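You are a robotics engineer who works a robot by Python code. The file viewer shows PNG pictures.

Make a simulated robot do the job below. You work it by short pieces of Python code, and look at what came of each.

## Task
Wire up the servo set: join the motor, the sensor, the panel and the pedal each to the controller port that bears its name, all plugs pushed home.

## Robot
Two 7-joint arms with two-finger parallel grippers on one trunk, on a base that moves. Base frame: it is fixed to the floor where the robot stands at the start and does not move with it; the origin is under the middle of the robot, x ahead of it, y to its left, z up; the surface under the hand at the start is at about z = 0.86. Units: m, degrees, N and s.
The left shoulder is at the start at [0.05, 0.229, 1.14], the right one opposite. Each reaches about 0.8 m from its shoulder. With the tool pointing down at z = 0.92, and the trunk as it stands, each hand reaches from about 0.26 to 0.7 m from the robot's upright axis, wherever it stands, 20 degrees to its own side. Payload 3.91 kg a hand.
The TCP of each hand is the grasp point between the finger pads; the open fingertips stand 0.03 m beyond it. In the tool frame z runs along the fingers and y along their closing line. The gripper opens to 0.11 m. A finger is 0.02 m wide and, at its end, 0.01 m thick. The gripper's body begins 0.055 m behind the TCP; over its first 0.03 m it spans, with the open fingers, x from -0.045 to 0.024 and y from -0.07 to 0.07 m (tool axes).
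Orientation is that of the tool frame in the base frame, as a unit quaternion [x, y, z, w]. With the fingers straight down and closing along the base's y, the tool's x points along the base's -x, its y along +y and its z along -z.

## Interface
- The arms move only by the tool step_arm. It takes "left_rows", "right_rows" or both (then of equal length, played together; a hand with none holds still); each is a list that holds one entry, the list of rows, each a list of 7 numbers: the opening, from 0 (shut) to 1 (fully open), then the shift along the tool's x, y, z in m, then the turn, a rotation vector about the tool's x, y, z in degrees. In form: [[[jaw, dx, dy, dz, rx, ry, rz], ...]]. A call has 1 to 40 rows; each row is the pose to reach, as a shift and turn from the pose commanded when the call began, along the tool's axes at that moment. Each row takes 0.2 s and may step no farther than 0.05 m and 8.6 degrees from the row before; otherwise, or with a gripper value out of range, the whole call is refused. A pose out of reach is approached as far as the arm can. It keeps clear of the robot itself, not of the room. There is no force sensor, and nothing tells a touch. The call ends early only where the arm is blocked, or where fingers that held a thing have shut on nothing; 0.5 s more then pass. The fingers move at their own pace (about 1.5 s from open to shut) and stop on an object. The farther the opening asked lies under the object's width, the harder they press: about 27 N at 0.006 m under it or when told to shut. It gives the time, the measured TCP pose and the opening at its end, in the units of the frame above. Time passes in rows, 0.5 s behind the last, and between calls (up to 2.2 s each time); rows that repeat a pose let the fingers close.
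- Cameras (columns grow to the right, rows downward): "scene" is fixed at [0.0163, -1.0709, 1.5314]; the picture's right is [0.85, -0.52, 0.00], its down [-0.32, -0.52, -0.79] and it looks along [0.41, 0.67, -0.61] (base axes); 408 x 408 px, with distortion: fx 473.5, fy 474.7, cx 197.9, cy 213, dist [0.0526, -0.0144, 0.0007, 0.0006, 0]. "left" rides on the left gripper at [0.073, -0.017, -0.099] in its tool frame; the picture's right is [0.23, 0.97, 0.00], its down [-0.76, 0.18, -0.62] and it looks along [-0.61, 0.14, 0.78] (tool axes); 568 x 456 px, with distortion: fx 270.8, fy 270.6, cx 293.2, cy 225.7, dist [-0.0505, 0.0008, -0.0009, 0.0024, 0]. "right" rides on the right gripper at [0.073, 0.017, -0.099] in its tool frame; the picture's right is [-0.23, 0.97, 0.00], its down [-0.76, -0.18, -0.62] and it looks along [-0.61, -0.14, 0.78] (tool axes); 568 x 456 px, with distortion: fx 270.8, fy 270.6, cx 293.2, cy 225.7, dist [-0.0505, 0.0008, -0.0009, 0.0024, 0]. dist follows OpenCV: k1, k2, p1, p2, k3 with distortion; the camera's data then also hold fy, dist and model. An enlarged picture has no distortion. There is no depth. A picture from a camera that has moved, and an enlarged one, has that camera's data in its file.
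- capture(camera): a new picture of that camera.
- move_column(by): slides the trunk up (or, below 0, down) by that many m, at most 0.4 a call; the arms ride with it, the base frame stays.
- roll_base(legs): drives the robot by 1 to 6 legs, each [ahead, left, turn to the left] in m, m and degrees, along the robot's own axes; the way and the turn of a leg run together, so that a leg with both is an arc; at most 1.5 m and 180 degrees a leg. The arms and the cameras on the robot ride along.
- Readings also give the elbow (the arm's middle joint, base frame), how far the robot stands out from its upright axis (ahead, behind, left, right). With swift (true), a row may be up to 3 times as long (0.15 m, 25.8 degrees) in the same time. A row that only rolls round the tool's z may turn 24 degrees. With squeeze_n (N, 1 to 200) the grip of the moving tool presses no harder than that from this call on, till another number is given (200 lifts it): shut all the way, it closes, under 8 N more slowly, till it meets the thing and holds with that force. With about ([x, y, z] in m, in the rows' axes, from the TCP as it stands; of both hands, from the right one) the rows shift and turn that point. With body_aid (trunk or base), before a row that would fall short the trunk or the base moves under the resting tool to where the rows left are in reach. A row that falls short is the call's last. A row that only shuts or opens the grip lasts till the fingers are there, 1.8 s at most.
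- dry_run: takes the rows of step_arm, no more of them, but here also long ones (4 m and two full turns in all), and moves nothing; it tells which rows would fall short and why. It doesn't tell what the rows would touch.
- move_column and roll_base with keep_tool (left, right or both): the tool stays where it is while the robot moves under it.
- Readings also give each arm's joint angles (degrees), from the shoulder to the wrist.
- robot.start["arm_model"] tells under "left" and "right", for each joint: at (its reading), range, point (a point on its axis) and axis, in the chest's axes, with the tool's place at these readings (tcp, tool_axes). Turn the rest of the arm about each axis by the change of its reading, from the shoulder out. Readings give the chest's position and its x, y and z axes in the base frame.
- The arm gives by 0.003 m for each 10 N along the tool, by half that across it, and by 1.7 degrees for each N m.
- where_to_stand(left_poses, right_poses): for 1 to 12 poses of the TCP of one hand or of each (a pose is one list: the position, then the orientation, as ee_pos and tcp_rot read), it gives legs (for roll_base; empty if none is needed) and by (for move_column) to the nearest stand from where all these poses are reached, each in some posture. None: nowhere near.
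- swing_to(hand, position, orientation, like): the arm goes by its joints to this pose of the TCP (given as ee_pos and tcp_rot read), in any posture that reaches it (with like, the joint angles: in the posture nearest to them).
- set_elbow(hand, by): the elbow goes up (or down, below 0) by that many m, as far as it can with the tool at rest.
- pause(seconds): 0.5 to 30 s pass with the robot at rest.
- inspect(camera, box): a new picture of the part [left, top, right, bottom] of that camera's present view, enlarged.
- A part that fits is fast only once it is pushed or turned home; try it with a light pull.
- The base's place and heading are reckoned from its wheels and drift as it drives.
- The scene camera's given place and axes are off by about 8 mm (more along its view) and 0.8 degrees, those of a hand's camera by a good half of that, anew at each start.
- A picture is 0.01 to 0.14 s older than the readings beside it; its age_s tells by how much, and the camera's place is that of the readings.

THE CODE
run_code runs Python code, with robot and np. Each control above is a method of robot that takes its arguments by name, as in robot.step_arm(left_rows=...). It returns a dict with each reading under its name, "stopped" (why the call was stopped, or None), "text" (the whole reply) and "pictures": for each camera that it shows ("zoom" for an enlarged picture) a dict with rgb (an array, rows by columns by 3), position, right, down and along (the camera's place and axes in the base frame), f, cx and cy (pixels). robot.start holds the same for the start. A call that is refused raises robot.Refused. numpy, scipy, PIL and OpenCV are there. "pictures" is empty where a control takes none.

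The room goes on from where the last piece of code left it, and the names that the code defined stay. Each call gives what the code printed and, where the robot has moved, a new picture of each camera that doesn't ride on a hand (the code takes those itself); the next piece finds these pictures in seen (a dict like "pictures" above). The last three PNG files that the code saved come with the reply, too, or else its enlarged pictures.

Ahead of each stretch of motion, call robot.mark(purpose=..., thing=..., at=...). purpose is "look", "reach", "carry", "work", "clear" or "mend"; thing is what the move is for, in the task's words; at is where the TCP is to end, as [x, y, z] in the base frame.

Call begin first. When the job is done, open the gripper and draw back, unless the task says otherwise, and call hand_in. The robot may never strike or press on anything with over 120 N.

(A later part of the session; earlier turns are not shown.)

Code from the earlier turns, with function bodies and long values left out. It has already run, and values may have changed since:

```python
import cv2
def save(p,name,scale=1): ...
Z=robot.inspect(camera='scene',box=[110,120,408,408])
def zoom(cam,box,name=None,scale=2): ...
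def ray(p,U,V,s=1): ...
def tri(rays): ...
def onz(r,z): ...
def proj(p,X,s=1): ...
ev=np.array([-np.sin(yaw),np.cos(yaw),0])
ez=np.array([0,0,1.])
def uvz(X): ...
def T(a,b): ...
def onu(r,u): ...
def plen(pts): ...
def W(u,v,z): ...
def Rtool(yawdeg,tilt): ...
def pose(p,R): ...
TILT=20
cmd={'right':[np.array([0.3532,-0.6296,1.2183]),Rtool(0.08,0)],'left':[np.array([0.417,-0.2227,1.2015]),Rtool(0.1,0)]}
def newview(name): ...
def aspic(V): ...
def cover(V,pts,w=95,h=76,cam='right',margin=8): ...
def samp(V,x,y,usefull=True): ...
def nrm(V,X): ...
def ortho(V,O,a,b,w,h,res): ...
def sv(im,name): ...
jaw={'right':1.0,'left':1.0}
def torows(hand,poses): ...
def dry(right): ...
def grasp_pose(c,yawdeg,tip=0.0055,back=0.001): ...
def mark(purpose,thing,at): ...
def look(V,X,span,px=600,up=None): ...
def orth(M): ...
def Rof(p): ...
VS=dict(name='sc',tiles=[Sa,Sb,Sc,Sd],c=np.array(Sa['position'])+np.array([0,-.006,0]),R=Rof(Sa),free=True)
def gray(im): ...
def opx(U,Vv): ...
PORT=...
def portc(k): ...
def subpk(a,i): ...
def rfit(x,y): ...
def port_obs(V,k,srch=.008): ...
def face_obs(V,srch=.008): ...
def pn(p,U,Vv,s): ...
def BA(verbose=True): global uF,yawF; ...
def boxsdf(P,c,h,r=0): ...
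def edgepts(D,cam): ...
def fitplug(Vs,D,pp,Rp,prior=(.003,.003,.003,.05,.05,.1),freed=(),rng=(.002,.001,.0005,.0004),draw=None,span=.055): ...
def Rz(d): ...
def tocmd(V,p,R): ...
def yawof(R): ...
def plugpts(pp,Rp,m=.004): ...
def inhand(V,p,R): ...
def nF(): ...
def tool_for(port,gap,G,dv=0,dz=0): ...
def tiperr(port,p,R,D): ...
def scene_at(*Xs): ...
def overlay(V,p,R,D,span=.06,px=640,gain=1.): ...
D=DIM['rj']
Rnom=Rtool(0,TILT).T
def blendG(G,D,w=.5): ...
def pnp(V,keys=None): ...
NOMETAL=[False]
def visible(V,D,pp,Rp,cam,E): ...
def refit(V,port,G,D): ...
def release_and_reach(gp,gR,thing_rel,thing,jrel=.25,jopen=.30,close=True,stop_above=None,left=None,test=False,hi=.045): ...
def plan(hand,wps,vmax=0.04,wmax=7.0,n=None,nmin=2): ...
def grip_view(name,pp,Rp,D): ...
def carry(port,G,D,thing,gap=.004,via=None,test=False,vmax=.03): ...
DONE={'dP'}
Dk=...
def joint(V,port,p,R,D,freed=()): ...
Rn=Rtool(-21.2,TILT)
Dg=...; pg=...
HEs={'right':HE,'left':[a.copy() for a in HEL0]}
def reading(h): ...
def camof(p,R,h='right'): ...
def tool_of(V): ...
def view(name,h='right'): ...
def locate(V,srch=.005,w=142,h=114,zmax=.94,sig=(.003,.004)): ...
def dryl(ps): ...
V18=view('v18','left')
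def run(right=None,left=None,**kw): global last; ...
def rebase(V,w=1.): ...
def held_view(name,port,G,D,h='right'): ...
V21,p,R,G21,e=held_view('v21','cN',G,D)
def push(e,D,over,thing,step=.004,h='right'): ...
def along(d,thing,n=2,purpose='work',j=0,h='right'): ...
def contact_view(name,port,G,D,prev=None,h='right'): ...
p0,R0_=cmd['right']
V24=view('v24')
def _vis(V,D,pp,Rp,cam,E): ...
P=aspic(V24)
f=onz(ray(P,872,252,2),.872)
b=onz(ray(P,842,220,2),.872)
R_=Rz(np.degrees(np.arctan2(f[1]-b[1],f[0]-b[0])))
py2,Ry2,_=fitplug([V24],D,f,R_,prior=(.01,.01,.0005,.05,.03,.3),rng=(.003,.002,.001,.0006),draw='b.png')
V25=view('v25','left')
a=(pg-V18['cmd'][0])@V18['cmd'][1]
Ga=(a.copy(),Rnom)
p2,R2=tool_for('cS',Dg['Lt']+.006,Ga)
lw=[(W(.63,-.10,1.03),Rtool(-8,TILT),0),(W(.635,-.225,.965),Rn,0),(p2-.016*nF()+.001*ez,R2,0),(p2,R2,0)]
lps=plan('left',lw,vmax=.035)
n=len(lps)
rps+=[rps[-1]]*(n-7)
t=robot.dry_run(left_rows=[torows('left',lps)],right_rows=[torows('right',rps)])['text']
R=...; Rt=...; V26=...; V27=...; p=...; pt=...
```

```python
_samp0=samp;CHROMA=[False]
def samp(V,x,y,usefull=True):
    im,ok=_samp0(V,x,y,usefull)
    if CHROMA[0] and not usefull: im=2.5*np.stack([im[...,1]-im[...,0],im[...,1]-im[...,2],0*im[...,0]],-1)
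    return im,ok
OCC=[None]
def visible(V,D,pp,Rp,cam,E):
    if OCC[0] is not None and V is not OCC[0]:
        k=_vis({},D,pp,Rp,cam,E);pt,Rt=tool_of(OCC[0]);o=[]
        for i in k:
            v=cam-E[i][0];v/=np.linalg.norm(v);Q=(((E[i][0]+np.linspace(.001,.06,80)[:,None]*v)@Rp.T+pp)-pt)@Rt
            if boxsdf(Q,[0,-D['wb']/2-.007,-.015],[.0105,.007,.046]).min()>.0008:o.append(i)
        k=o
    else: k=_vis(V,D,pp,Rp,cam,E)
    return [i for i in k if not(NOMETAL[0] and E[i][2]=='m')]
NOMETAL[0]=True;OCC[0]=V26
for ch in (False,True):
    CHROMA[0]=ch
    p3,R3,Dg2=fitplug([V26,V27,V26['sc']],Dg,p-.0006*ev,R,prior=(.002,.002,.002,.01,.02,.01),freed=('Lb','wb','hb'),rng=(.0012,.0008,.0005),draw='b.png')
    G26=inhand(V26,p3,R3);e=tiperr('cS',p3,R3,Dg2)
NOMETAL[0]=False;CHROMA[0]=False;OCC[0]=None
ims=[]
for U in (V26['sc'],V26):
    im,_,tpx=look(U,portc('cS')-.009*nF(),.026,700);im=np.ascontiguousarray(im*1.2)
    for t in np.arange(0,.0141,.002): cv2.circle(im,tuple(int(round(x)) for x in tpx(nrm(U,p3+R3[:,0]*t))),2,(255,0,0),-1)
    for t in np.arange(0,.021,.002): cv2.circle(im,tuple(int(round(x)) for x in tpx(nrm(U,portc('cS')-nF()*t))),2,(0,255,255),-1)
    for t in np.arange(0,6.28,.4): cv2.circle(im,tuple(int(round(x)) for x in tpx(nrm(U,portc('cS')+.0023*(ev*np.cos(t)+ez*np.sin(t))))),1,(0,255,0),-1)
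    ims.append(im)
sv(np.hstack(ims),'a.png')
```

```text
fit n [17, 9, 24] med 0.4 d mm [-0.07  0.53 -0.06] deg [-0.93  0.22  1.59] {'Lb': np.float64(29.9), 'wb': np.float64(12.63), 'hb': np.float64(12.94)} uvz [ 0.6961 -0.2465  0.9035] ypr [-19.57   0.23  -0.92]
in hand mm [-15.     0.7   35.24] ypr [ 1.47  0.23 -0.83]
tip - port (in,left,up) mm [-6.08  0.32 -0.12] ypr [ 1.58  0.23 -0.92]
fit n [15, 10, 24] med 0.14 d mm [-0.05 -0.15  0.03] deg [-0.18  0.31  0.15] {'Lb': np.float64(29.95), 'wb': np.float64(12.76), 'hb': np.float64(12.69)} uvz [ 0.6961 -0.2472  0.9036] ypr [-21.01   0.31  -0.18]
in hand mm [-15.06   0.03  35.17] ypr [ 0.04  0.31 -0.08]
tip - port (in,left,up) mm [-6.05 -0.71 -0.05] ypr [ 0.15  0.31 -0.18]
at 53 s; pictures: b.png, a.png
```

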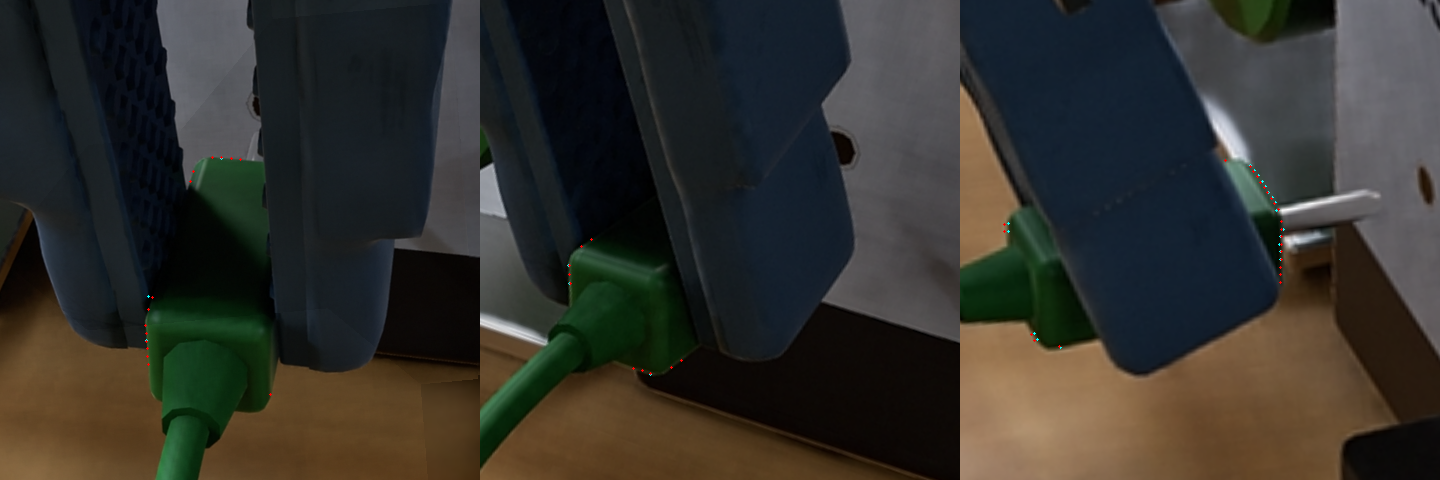

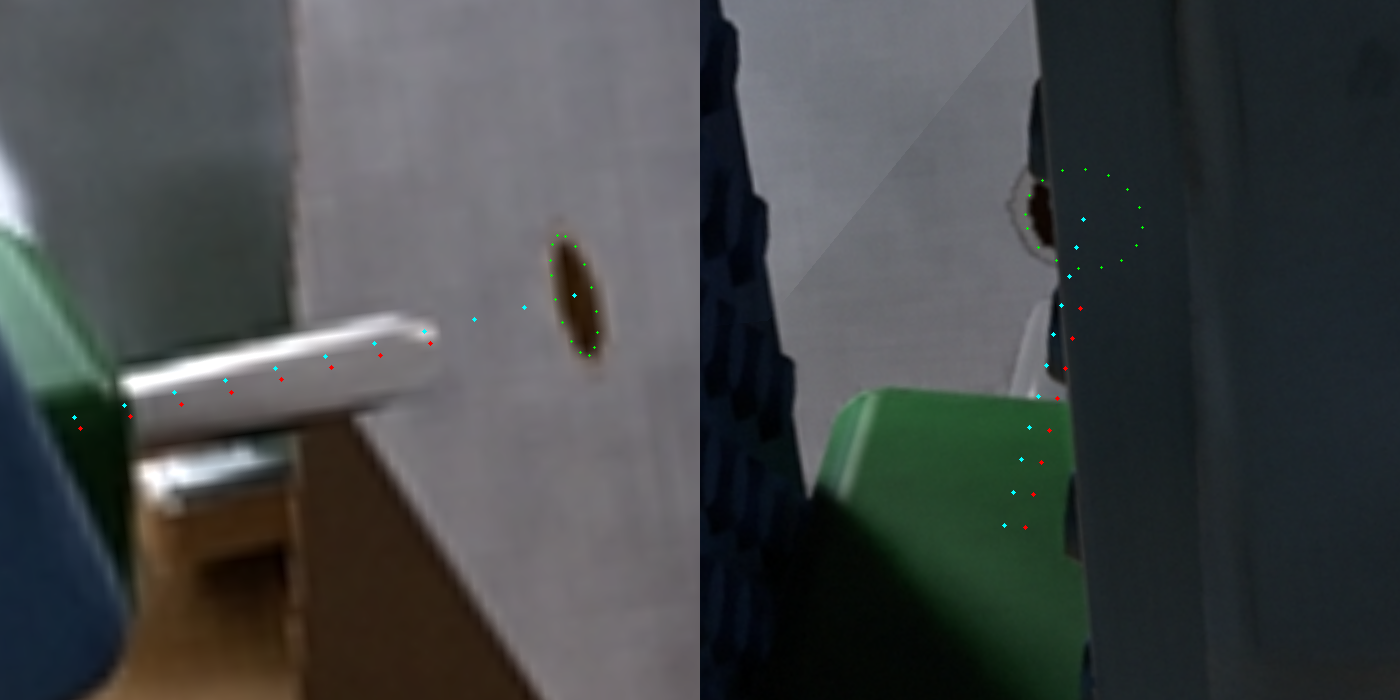

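```python
Dg=Dg2
push(np.array([-.0061,-.00063,0.]),Dg,.003,"sensor's plug into the SENSOR port",h='left')
CHROMA[0]=True
V28,p,R,_=contact_view('v28','cS',G26,Dg,h='left')
if ((p-portc('cS'))@nF())>-.001:
    along(-.0048,"light pull on the sensor's plug",h='left')
    V29,p,R,_=contact_view('v29','cS',G26,Dg,prev=V28,h='left')
CHROMA[0]=False
V30=view('v30');locate(V30,.006,zmax=.98)
cover(V30,[W(u,v,z) for u in np.arange(.46,.72,.02) for v in np.arange(-.34,-.06,.02) for z in (.865,.91)],w=142,h=114)
cover(V30,plugpts(py2,Ry2,.01))
V30['sc']=scene_at(py2,W(.56,-.2,.87))
sv(np.hstack([look(V30,W(.58,-.2,.875),.26,700)[0],look(V30['sc'],W(.62,-.17,.875),.22,700)[0]]),'b.png')
```

```text
left rows 6 stopped None err mm [-5.8  0.9  0.8] rot [0.33 0.52 0.03] grip 0.0118 q [94.2, 4.6, -102.6, 67.5, -99.4, 72.1, -113.9] elbow uvz [0.469 0.01  1.157]
pnp 8 [] rms 0.87 max 1.9 tool-cmd mm [-4.77 -0.96  0.86] deg [0.34 0.36 0.11]
fit n [14] med 0.09 d mm [-0.22 -0.02  0.14] deg [-0.    0.09  0.  ] {} uvz [ 0.7151 -0.2466  0.904 ] ypr [-21.01   0.76   0.26]
in hand mm [-14.9    0.01  34.96] ypr [ 0.04  0.4  -0.09]
body front - port (in,left,up) mm [-1.15 -0.1   0.39] if no slip [-0.93 -0.08  0.25]
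pnp 17 ['nP0'] rms 0.29 max 0.8 tool-cmd mm [-0.47  0.79  0.76] deg [ 0.22 -0.   -0.02]
at 55 s; pictures: scene, a.png, b.png
```

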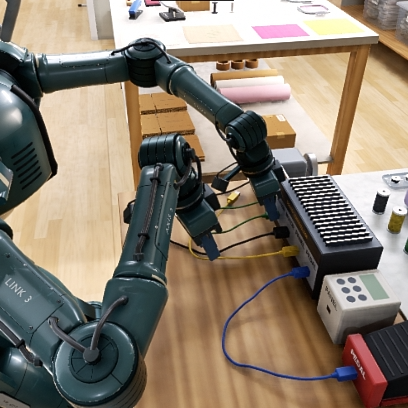

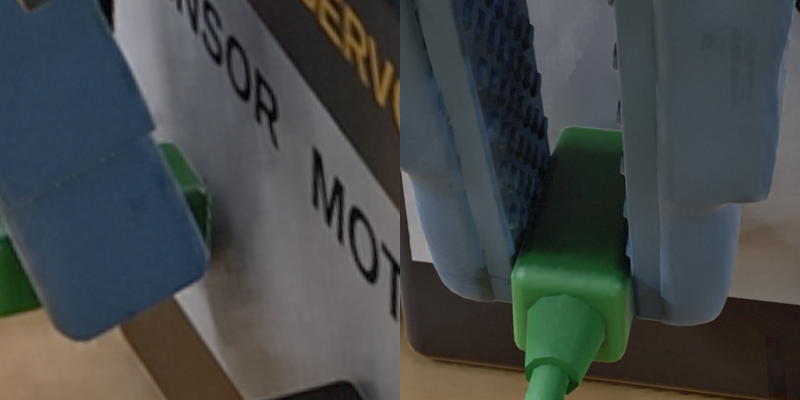

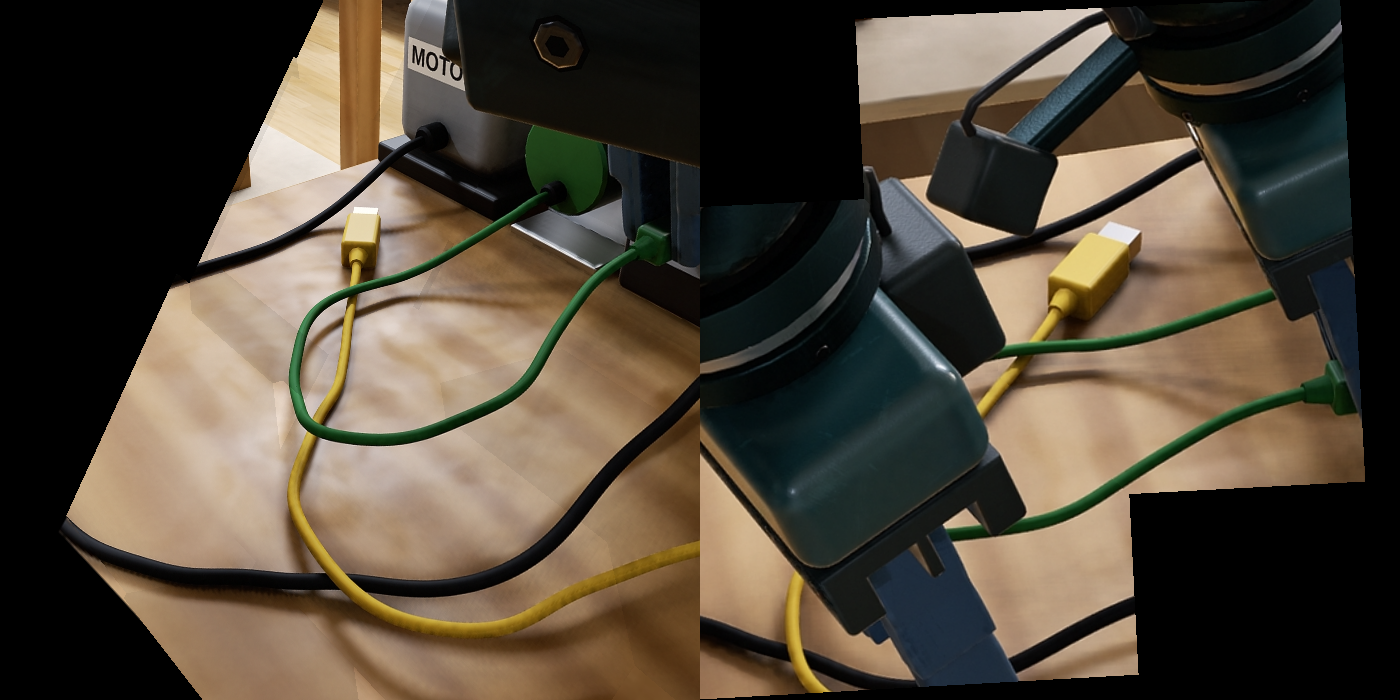

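```python
def green_gap(Vl,Vr):
    pt,Rt=tool_of(Vl);p,R=pt+Rt@G26[0],Rt@G26[1]
    cover(Vr,plugpts(p,R,.004))
    NOMETAL[0]=True;OCC[0]=Vl;CHROMA[0]=True
    p3,R3,_=fitplug([Vl,Vr,Vl['sc']],Dg,p,R,prior=(.002,.001,.001,.01,.02,.01),rng=(.0012,.0008,.0005),draw='b.png')
    NOMETAL[0]=False;CHROMA[0]=False;OCC[0]=None
    print('body front - port',(p3-portc('cS'))@Rz(yawF)*1e3)
green_gap(V28,V30)
```

```text
fit n [14, 10, 23] med 0.18 d mm [-0.24 -0.03  0.17] deg [ 0.01 -0.27 -0.04] {} uvz [ 0.715  -0.2466  0.904 ] ypr [-21.05   0.4    0.27]
body front - port [-1.1677 -0.1175  0.426 ]
at 55 s; pictures: b.png
```

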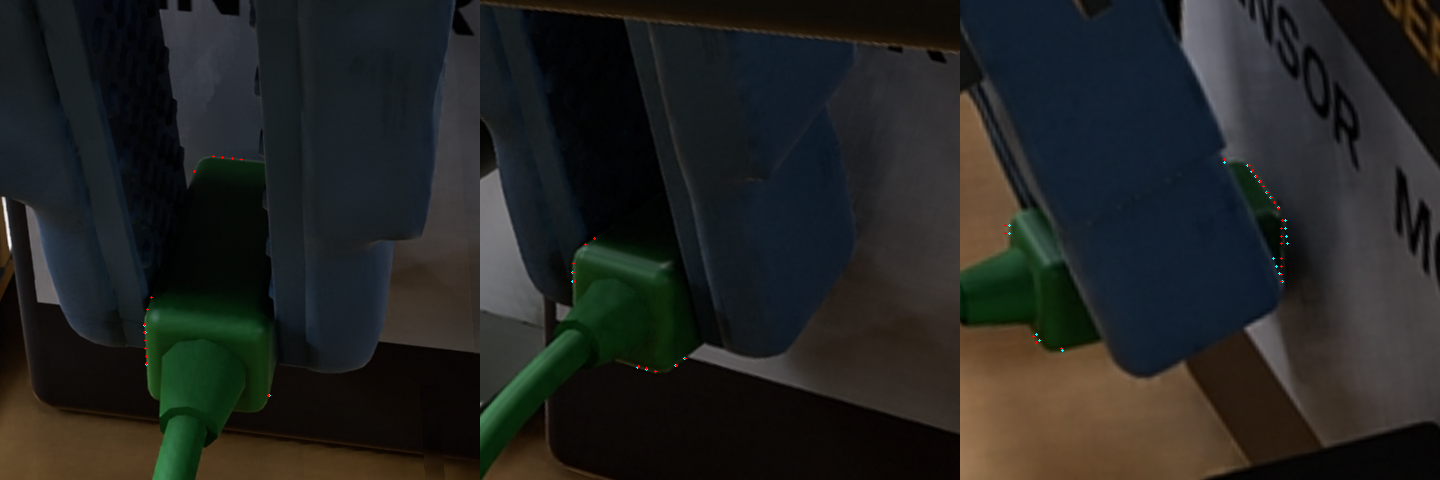

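```python
along(.002,"sensor's plug home in the SENSOR port",n=1,h='left')
CHROMA[0]=True;V31,p,R,_=contact_view('v31','cS',G26,Dg,prev=V28,h='left');CHROMA[0]=False
def rview():
    V=view('vr');V['c'],V['R']=V30['c'].copy(),V30['R'].copy();locate(V,.004,zmax=.98);return V
green_gap(V31,rview())
```

```text
left rows 1 stopped None err mm [-7.3  0.6 -0.2] rot [0.38 0.78 0.17] grip 0.0118 q [94.1, 4.3, -102.5, 66.8, -99.1, 72.2, -114.3] elbow uvz [0.466 0.009 1.156]
pnp 8 [] rms 0.96 max 2.0 tool-cmd mm [-5.57 -1.01  1.02] deg [0.43 0.54 0.18]
fit n [14] med 0.08 d mm [-0.19 -0.    0.11] deg [-0.    0.06  0.  ] {} uvz [ 0.7162 -0.2465  0.904 ] ypr [-20.93   0.91   0.34]
in hand mm [-14.92   0.02  35.  ] ypr [ 0.04  0.37 -0.08]
body front - port (in,left,up) mm [-0.01 -0.07  0.44] if no slip [ 0.18 -0.06  0.33]
pnp 17 ['nP0'] rms 0.23 max 0.7 tool-cmd mm [-0.5   0.68  0.66] deg [ 0.21  0.01 -0.04]
fit n [14, 11, 22] med 0.17 d mm [-0.09  0.02  0.08] deg [ 0.   -0.47 -0.01] {} uvz [ 0.7163 -0.2465  0.904 ] ypr [-20.95   0.38   0.35]
body front - port [ 0.0832 -0.0409  0.4106]
at 55 s; pictures: scene, a.png, b.png
```

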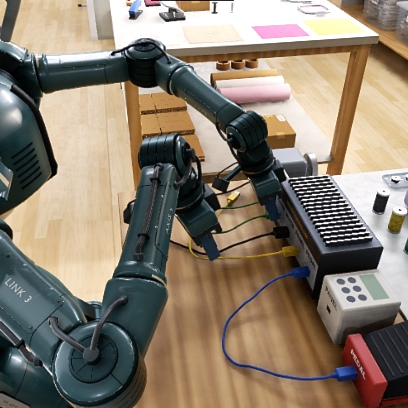

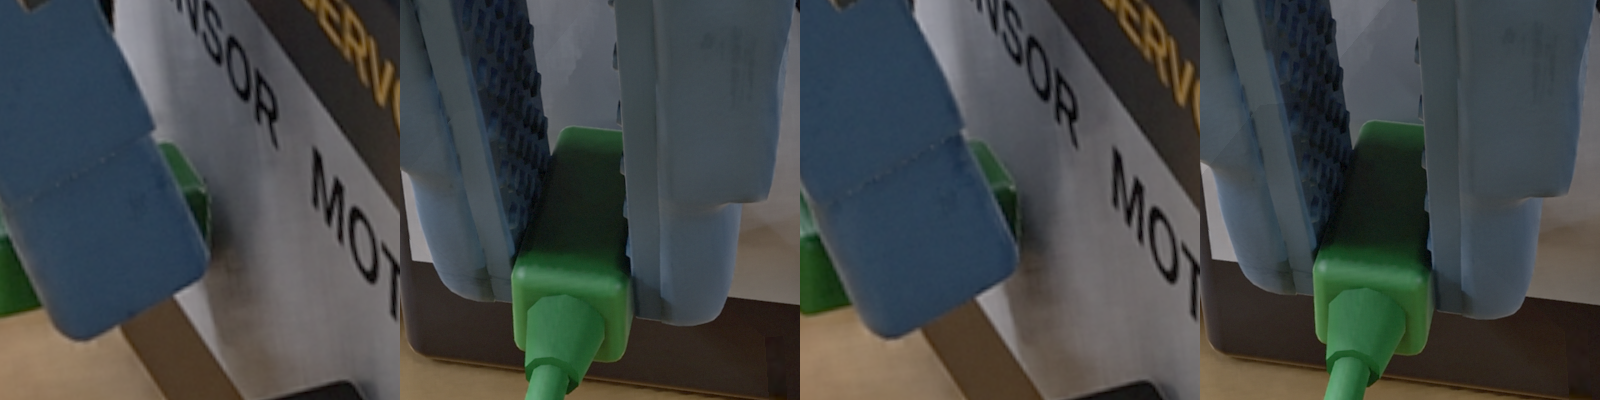

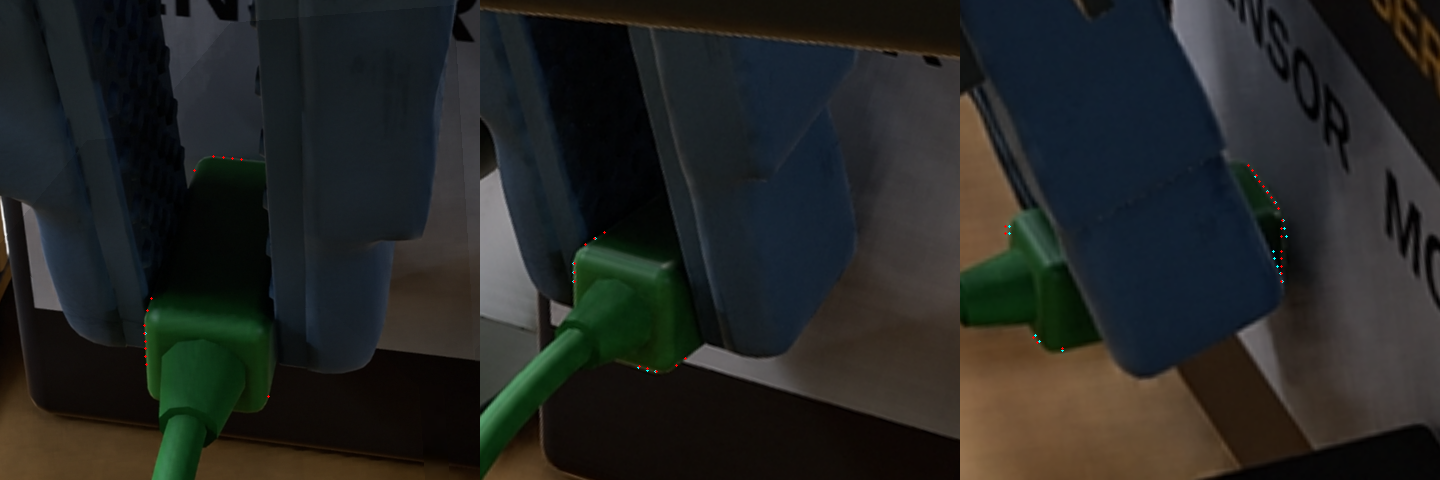

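```python
along(-.0061,"light pull on the sensor's plug",h='left')
CHROMA[0]=True;V32,p,R,_=contact_view('v32','cS',G26,Dg,prev=V31,h='left');CHROMA[0]=False
V33=rview();green_gap(V32,V33)
cover(V33,plugpts(py2,Ry2,.01));V33['sc']=scene_at(py2,W(.56,-.2,.87))
py2[2]=.8656
py2,Ry2,_=fitplug([V33,V33['sc']],D,py2,Ry2,prior=(.01,.01,.002,.05,.03,.3),rng=(.004,.002,.001,.0006),draw='b.png')
P=aspic(V33)
for px in [(900,445),(950,360),(990,325),(1020,280),(1027,225),(1010,191),(965,203),(900,255),(865,310),(855,380)]:
    print(px,[np.round(uvz(onz(ray(P,*px,2),z))[:2],3) for z in (.865,.88,.895)])
print('yellow',[np.round(uvz(onz(ray(P,*px,2),z))[:2],3) for px,z in [((968,260),.862),((960,180),.864),((930,152),.87),((880,143),.88),((810,165),.89),((760,215),.895),((700,320),.9)]])
```

```text
left rows 2 stopped None err mm [-1.5  0.7 -0.6] rot [0.17 0.01 0.09] grip 0.0118 q [94.3, 4.8, -102.7, 68.1, -100.0, 71.7, -113.1] elbow uvz [0.468 0.011 1.157]
pnp 8 [] rms 0.51 max 1.3 tool-cmd mm [ 0.53 -0.96  0.49] deg [0.24 0.   0.09]
fit n [14] med 0.05 d mm [-0.2  -0.01  0.12] deg [-0.   -0.11  0.  ] {} uvz [ 0.7164 -0.2466  0.9037] ypr [-21.02   0.21   0.16]
in hand mm [-14.91   0.01  34.98] ypr [ 0.04  0.2  -0.09]
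body front - port (in,left,up) mm [ 0.24 -0.16  0.16] if no slip [ 0.44 -0.15  0.04]
pnp 17 ['nP0'] rms 0.21 max 0.7 tool-cmd mm [0.19 0.55 0.26] deg [ 0.22  0.02 -0.04]
fit n [14, 10, 21] med 0.16 d mm [-0.34 -0.04  0.22] deg [-0.02 -0.05  0.01] {} uvz [ 0.7163 -0.2467  0.9038] ypr [-21.02   0.26   0.14]
body front - port [ 0.0987 -0.1917  0.2556]
fit n [85, 90] med 0.17 d mm [-0.11  0.76 -0.72] deg [0.35 0.69 0.48] {} uvz [ 0.6564 -0.11    0.8649] ypr [26.05  0.62 -0.04]
(900, 445) [array([ 0.749, -0.137]), array([ 0.724, -0.158]), array([ 0.7  , -0.179])]
(950, 360) [array([ 0.649, -0.161]), array([ 0.632, -0.18 ]), array([ 0.615, -0.199])]
(990, 325) [array([ 0.618, -0.156]), array([ 0.604, -0.175]), array([ 0.589, -0.194])]
(1020, 280) [array([ 0.585, -0.162]), array([ 0.573, -0.181]), array([ 0.56, -0.2 ])]
(1027, 225) [array([ 0.552, -0.185]), array([ 0.542, -0.202]), array([ 0.532, -0.22 ])]
(1010, 191) [array([ 0.535, -0.208]), array([ 0.526, -0.223]), array([ 0.517, -0.239])]
(965, 203) [array([ 0.542, -0.226]), array([ 0.533, -0.24 ]), array([ 0.523, -0.254])]
(900, 255) [array([ 0.571, -0.242]), array([ 0.56 , -0.255]), array([ 0.548, -0.268])]
(865, 310) [array([ 0.607, -0.242]), array([ 0.593, -0.255]), array([ 0.579, -0.268])]
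(855, 380) [array([ 0.667, -0.217]), array([ 0.649, -0.232]), array([ 0.631, -0.247])]
yellow [array([ 0.575, -0.199]), array([ 0.532, -0.235]), array([ 0.517, -0.262]), array([ 0.51 , -0.292]), array([ 0.514, -0.321]), array([ 0.531, -0.336]), array([ 0.58 , -0.348])]
at 56 s; pictures: scene, a.png, b.png
```

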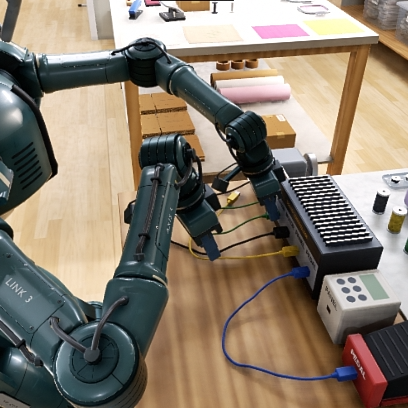

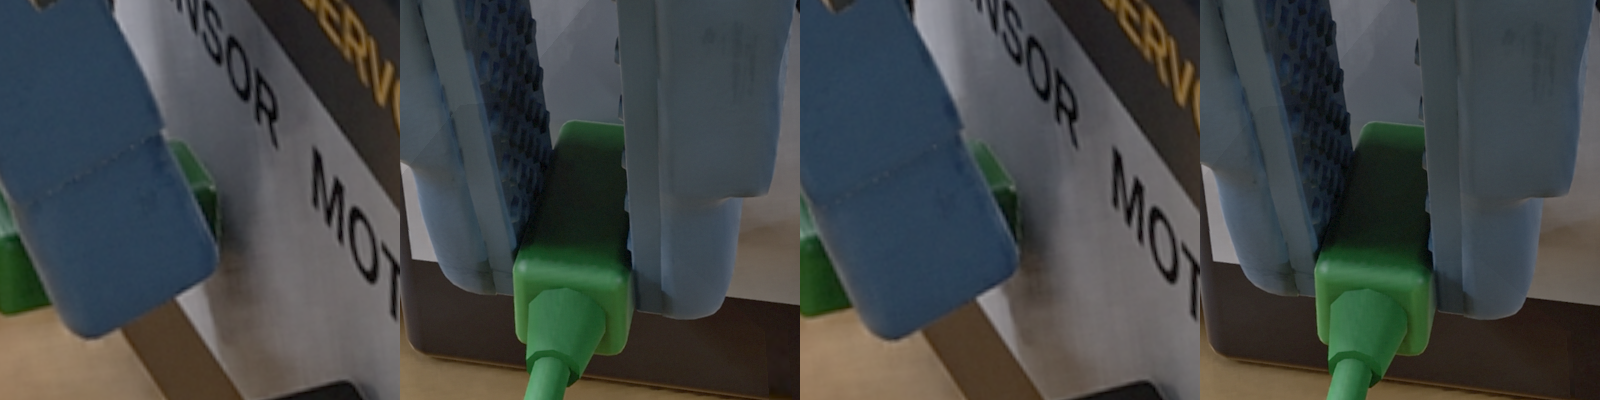

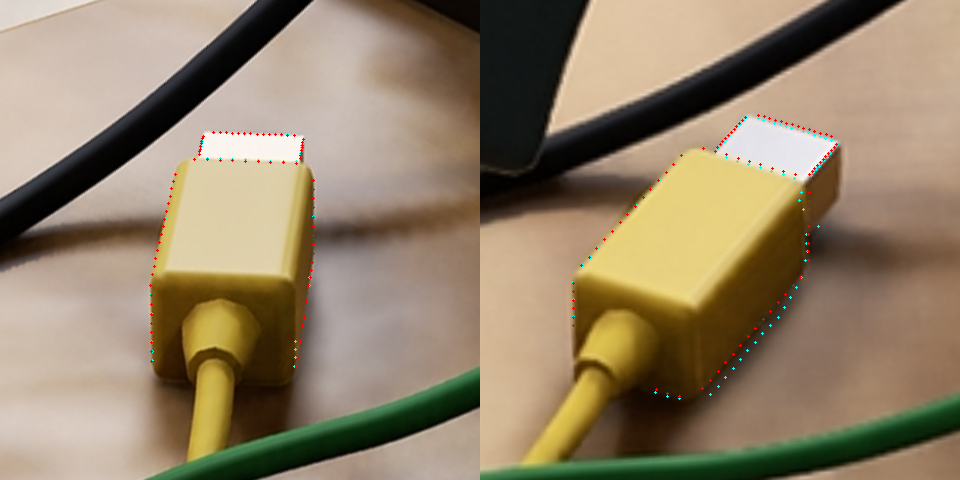

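```python
DONE.add('cS')
Zs=dict(Z['pictures']['zoom']);Zs.update(position=VS['c'],right=VS['R'][:,0],down=VS['R'][:,1],along=VS['R'][:,2])
def onv(r,v): o,d=r;return o+d*(v-o@ev)/(d@ev)
print('sensor plate top',uvz(onv(ray(Zs,468,139,2),-.15)),'motor top front',uvz(onv(ray(Zs,430,140,2),-.125)),'disc top',uvz(onv(ray(Zs,438,191,2),-.175)))
gp,gR=grasp_pose(py2-Ry2[:,0]*.015,yawof(Ry2),tip=.0048,back=.001)
gp=gp+W(0,-.0004,-.0003)
print([np.round(uvz(gp+gR@np.array([x,y,z])),3) for x,y,z in [(-.045,-.07,-.055),(-.045,0,-.055),(.024,-.07,-.055)]])
p0,R0_=cmd['left'];jaw['left']=.23
lps=plan('left',[(p0+W(-.018,0,.038),R0_,.23),(W(.62,-.16,1.04),R0_,.5),(W(.50,.13,1.13),Rtool(-21,10),1.0)],vmax=.042);jaw['left']=0
rps=plan('right',[(gp-.075*gR[:,2],gR,.22),(gp-.035*gR[:,2],gR,.22),(gp,gR,.22)],vmax=.038)
rps=[(cmd['right'][0],cmd['right'][1],jaw['right'])]*6+rps+[(gp,gR,0.)]
lps+=[lps[-1]]*(len(rps)-len(lps))
print(len(rps),np.round([np.linalg.norm(a_[0]-b_[0]) for a_,b_ in zip(lps,rps)],2))
print(robot.dry_run(left_rows=[torows('left',lps)],right_rows=[torows('right',rps)])['text'])
print(np.array([uvz(a_[0]+.03*a_[1][:,2]) for a_ in rps[6:]]))
```

```text
sensor plate top [ 0.7418 -0.15    0.9638] motor top front [ 0.7187 -0.125   0.95  ] disc top [ 0.712  -0.175   0.9333]
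[array([ 0.706, -0.16 ,  0.959]), array([ 0.655, -0.112,  0.959]), array([ 0.662, -0.208,  0.935])]
20 [0.24 0.23 0.22 0.23 0.24 0.27 0.29 0.3  0.3  0.3  0.31 0.33 0.34 0.34
 0.35 0.36 0.37 0.38 0.38 0.38]
every row is in reach
[[ 0.5326 -0.3991  0.9718]
 [ 0.5408 -0.375   0.9715]
 [ 0.5539 -0.3368  0.9705]
 [ 0.5675 -0.2966  0.9683]
 [ 0.5809 -0.2578  0.965 ]
 [ 0.5939 -0.2209  0.9603]
 [ 0.6065 -0.1869  0.9539]
 [ 0.6186 -0.1577  0.9449]
 [ 0.6296 -0.1393  0.9314]
 [ 0.6355 -0.133   0.9057]
 [ 0.6409 -0.1271  0.8822]
 [ 0.6444 -0.1234  0.8682]
 [ 0.6455 -0.1221  0.8636]
 [ 0.6455 -0.1221  0.8636]]
at 56 s; pictures: scene
```

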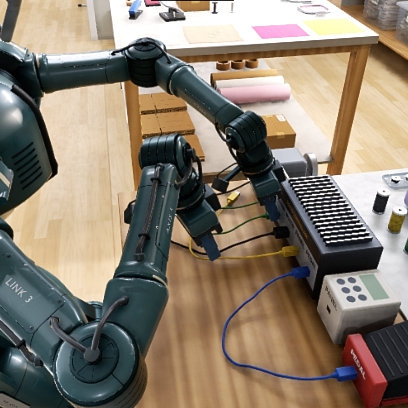

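```python
p0,R0_=cmd['left']
mark('clear',"sensor's plug",lps[-1][0]);run(left=[(p0,R0_,.23)])
mark('reach','yellow cable plug for the panel',gp);run(rps,lps)
V34,G=grip_view('v34',py2,Ry2,D);save(V34['full'],'r.png',1.5)
```

```text
left rows 1 stopped None err mm [0.1 0.6 0.6] rot [0.17 0.01 0.09] grip 0.0263 q [94.4, 4.8, -102.6, 68.1, -100.0, 71.8, -113.2] elbow uvz [0.468 0.011 1.157]
right rows 20 stopped None err mm [-2.6  1.6  1.6] rot [ 0.14 -0.05 -0.11] grip 0.0146 q [72.0, 1.0, -76.6, 70.6, 61.9, -76.7, 19.7] elbow uvz [ 0.463 -0.438  1.047]
left rows 20 stopped None err mm [ 0.7  1.  -1.4] rot [-0.07 -0.15  0.14] grip 0.1084 q [119.9, 74.5, -90.2, 111.3, -78.0, 105.6, -141.2] elbow uvz [0.243 0.293 1.19 ]
expected [-15.75   0.27  34.37]
fit n [52] med 0.17 d mm [-0.7  -0.08 -0.57] deg [-0.27  1.23 -0.1 ] {} uvz [ 0.6561 -0.1107  0.8643] ypr [25.95  1.22 -0.27]
in hand mm [-14.89   0.02  34.67] ypr [-0.1   1.22 -0.27]
at 61 s; pictures: scene, a.png, r.png
```

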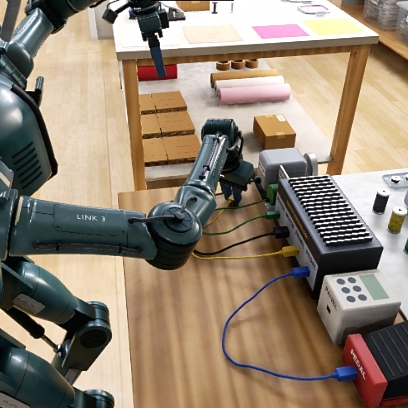

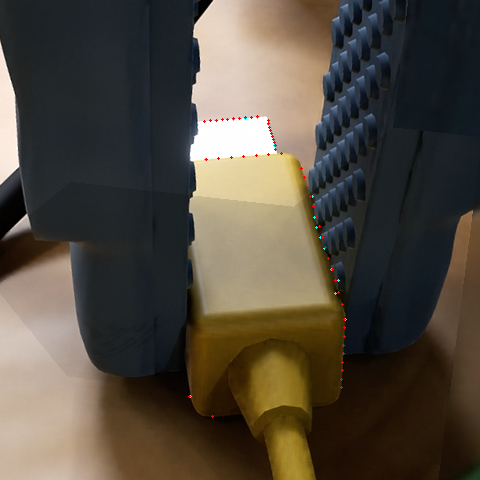

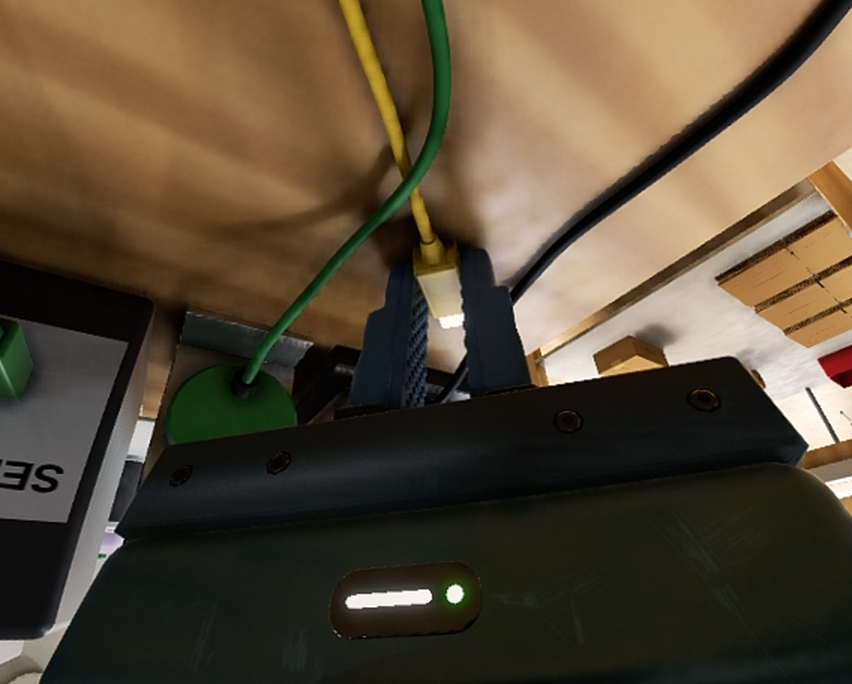

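```python
via=[(W(.595,-.122,.903),Rtool(16,TILT),0),(W(.52,-.145,.915),Rtool(2,TILT),0),(W(.515,-.26,.985),Rtool(-12,TILT),0)]
ps=plan('right',via,vmax=.032)
t=robot.dry_run(right_rows=[torows('right',ps)])['text'];print(t)
if t.startswith('every'):
    mark('carry','yellow cable plug to the panel',tool_for('nP',.017,G)[0]);run(ps)
    save(robot.capture(camera='right')['pictures']['right'],'r.png',1.5)
    zoom('left',[0,0,240,192],'l.png',1.5)
```

```text
every row is in reach
right rows 11 stopped None err mm [-2.1  1.6  0.8] rot [ 0.22 -0.2   0.34] grip 0.0146 q [79.9, 23.2, -75.0, 118.4, 66.5, -101.0, 79.7] elbow uvz [ 0.454 -0.561  1.089]
at 64 s; pictures: scene, r.png, l.png
```

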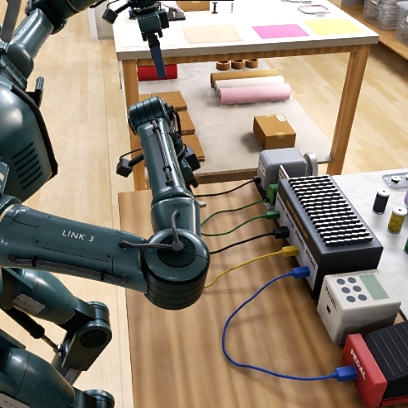

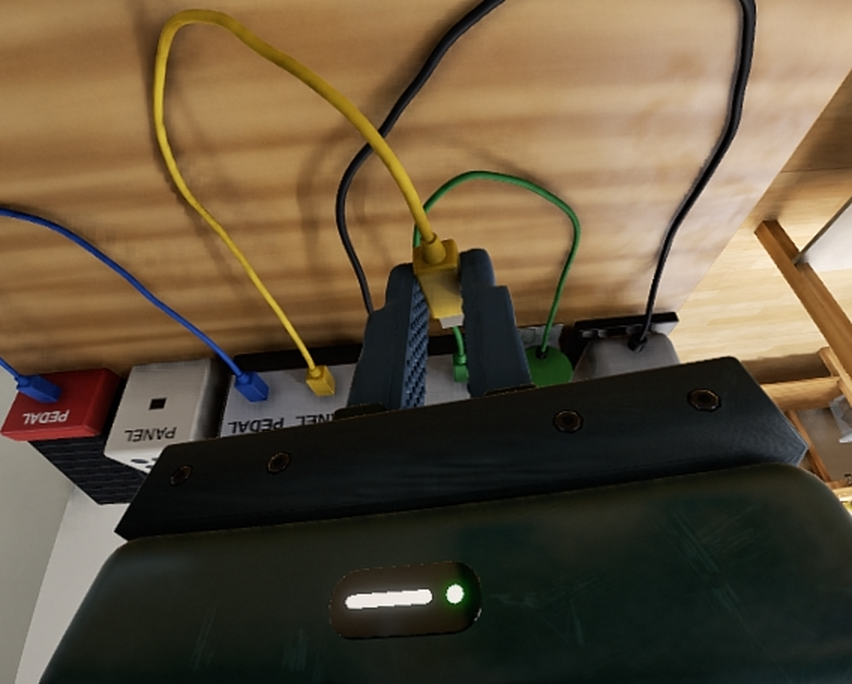

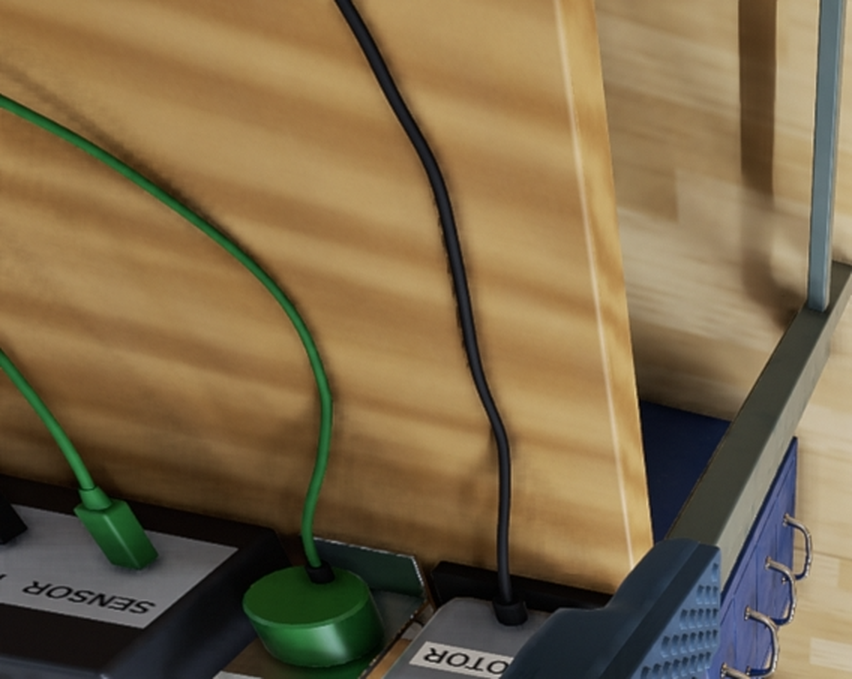

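```python
via=[(W(.56,-.39,1.01),Rtool(-18,TILT),0),(W(.63,-.50,.965),Rn,0)]
carry('nP',G,D,'yellow cable plug to the panel',via=via,vmax=.035)
V35,p,R,G35,e=held_view('v35','nP',G,D);save(V35['full'],'r.png',1.5)
```

```text
right rows 12 stopped None err mm [-0.7 -0.  -0.6] rot [-0.26  0.23  0.1 ] grip 0.0146 q [71.5, 50.5, -69.3, 92.2, 65.7, -80.6, 38.9] elbow uvz [ 0.37  -0.685  1.078]
pnp 10 [] rms 0.35 max 0.7 tool-cmd mm [ 0.81 -0.48 -0.42] deg [-0.22 -0.05  0.16]
fit n [47] med 0.13 d mm [ 0.26  0.01 -0.3 ] deg [-0.04 -0.11  0.19] {} uvz [ 0.7004 -0.5135  0.9031] ypr [-20.85   0.45  -0.4 ]
in hand mm [-15.03   0.02  35.04] ypr [ 0.1   1.11 -0.31]
tip - port (in,left,up) mm [-2.91 -0.43 -0.67] ypr [ 0.31  0.45 -0.4 ]
at 67 s; pictures: scene, a.png, r.png
```

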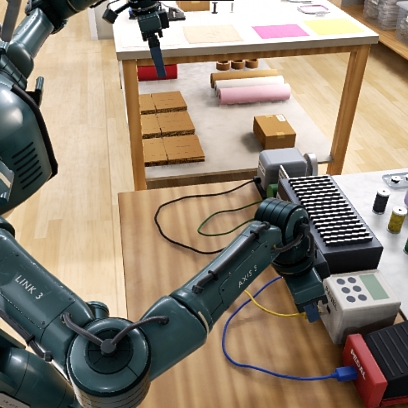

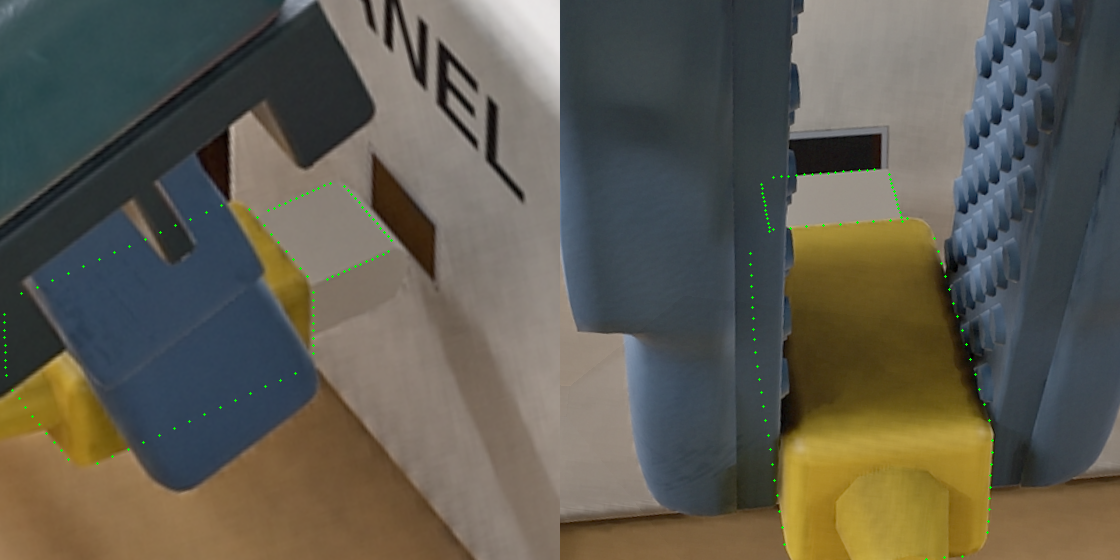

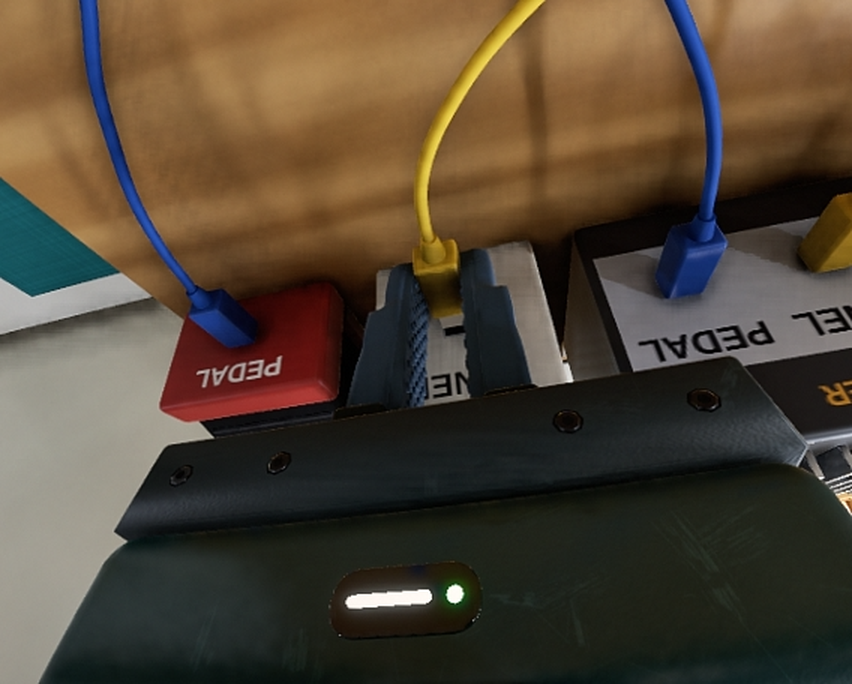

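```python
push(e,D,.004,"yellow cable plug into the panel's socket")
V36,p,R,_=contact_view('v36','nP',G35,D)
if ((p-portc('nP'))@nF())>-.001:
    along(-.0058,'light pull on the yellow plug in the panel')
    V37,p,R,_=contact_view('v37','nP',G35,D,prev=V36)
```

```text
right rows 6 stopped None err mm [-3.7  0.4 -0.5] rot [ 0.03  0.76 -0.05] grip 0.0146 q [72.3, 47.5, -69.1, 86.9, 66.0, -80.8, 36.7] elbow uvz [ 0.378 -0.674  1.079]
pnp 9 [] rms 0.46 max 1.1 tool-cmd mm [-3.11 -0.16 -0.15] deg [ 0.01  0.5  -0.06]
fit n [26] med 0.15 d mm [ 0.16 -0.06 -0.05] deg [ 0.04 -0.24 -0.04] {} uvz [ 0.7163 -0.5128  0.9037] ypr [-21.11   0.76  -0.13]
in hand mm [-15.16  -0.04  35.15] ypr [ 0.05  0.88 -0.28]
body front - port (in,left,up) mm [-0.03  0.2   0.06] if no slip [-0.19  0.27  0.11]
right rows 2 stopped None err mm [ 1.8  0.4 -0.9] rot [0.02 0.05 0.04] grip 0.0146 q [72.0, 48.2, -69.0, 88.1, 65.6, -80.2, 37.1] elbow uvz [ 0.381 -0.677  1.078]
pnp 9 [] rms 0.59 max 1.3 tool-cmd mm [ 2.76 -0.27 -0.43] deg [0.08 0.01 0.07]
fit n [27] med 0.2 d mm [ 0.17 -0.06 -0.05] deg [ 0.04 -0.21 -0.03] {} uvz [ 0.7166 -0.5128  0.9037] ypr [-20.98   0.3   -0.06]
in hand mm [-15.16  -0.04  35.15] ypr [ 0.06  0.9  -0.27]
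body front - port (in,left,up) mm [0.28 0.19 0.01] if no slip [0.11 0.24 0.06]
at 69 s; pictures: scene, a.png
```

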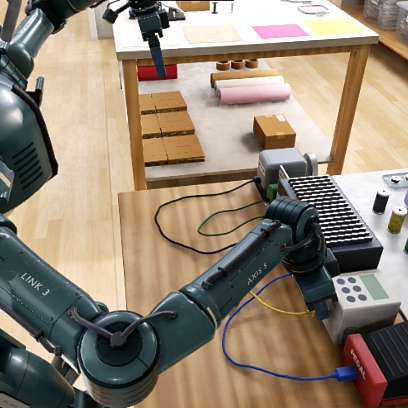

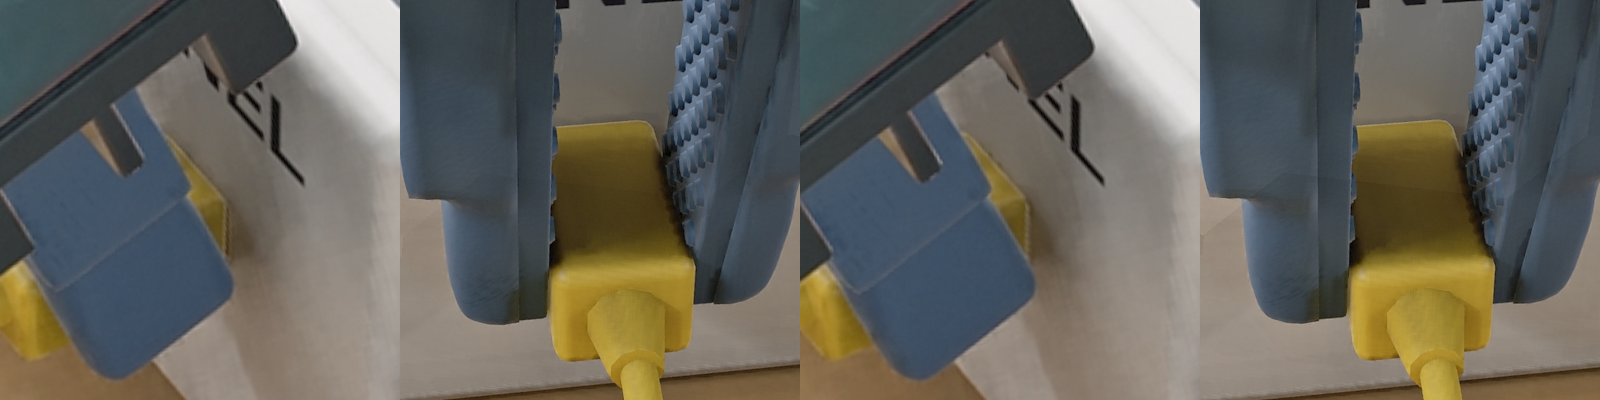

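```python
DONE.add('nP');p0,R0_=cmd['right'];end=W(.53,-.46,1.10)
mark('clear','yellow plug in the panel',end);run([(p0,R0_,.25)])
run(plan('right',[(p0+W(-.016,0,.038),R0_,.25),(end,Rtool(-21,14),1.0)],vmax=.035))
V38=view('v38');save(V38['full'],'r.png',2);locate(V38,.006,zmax=.98)
Vs=scene_at(*[portc(k) for k in PORT]);ims=[]
NOMETAL[0]=True
for k,Dd in (('cS',Dg),('cM',Dk),('cN',D),('cD',D),('nP',D),('dP',D)):
    CHROMA[0]=k=='cS';cover(V38,plugpts(portc(k),Rz(yawF)));print(k,end=' ')
    fitplug([Vs,V38],Dd,portc(k),Rz(yawF),prior=(.003,.0005,.0005,.02,.02,.02))
    ims.append(255*(np.clip(look(Vs,portc(k)-.008*nF(),.075,380)[0],0,255)/255)**.75)
NOMETAL[0]=False;CHROMA[0]=False
sv(np.vstack([np.hstack(ims[:3]),np.hstack(ims[3:])]),'a.png')
```

```text
right rows 1 stopped None err mm [-1.1  0.   0.2] rot [ 0.04 -0.06  0.04] grip 0.0279 q [71.9, 48.5, -68.9, 88.7, 65.5, -80.3, 37.5] elbow uvz [ 0.381 -0.673  1.078]
right rows 9 stopped None err mm [-1.8  0.4  1.6] rot [-0.05 -0.13 -0.05] grip 0.1102 q [96.3, 55.4, -68.5, 116.8, 92.8, -105.4, 60.8] elbow uvz [ 0.36  -0.704  1.169]
pnp 18 [] rms 0.26 max 1.0 tool-cmd mm [-0.62  0.02 -0.2 ] deg [-0.01 -0.12 -0.2 ]
cS fit n [51, 51] med 0.19 d mm [ 0.45  0.32 -0.35] deg [-0.29  0.46  0.56] {} uvz [ 0.7166 -0.2461  0.9032] ypr [-20.6    0.46  -0.28]
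cM fit n [52, 21] med 0.23 d mm [ 0.22 -0.06 -0.34] deg [-0.5  -0.28 -0.1 ] {} uvz [ 0.7165 -0.3043  0.9032] ypr [-21.26  -0.28  -0.5 ]
cN fit n [53, 57] med 0.12 d mm [ 0.74  0.49 -0.44] deg [0.36 0.29 0.48] {} uvz [ 0.717  -0.3617  0.9032] ypr [-20.67   0.29   0.36]
cD fit n [52, 57] med 0.29 d mm [ 0.45  0.22 -0.37] deg [ 0.19 -0.09  0.58] {} uvz [ 0.7168 -0.4198  0.9032] ypr [-20.58  -0.09   0.19]
nP fit n [52, 57] med 0.22 d mm [ 0.45  0.07 -0.28] deg [-0.48  0.71 -0.23] {} uvz [ 0.7167 -0.5129  0.9034] ypr [-21.39   0.71  -0.48]
dP fit n [54, 42] med 0.19 d mm [ 0.19  0.03 -0.49] deg [ 0.22 -0.12 -0.18] {} uvz [ 0.7165 -0.6228  0.8865] ypr [-21.33  -0.12   0.22]
at 72 s; pictures: scene, r.png, a.png
```

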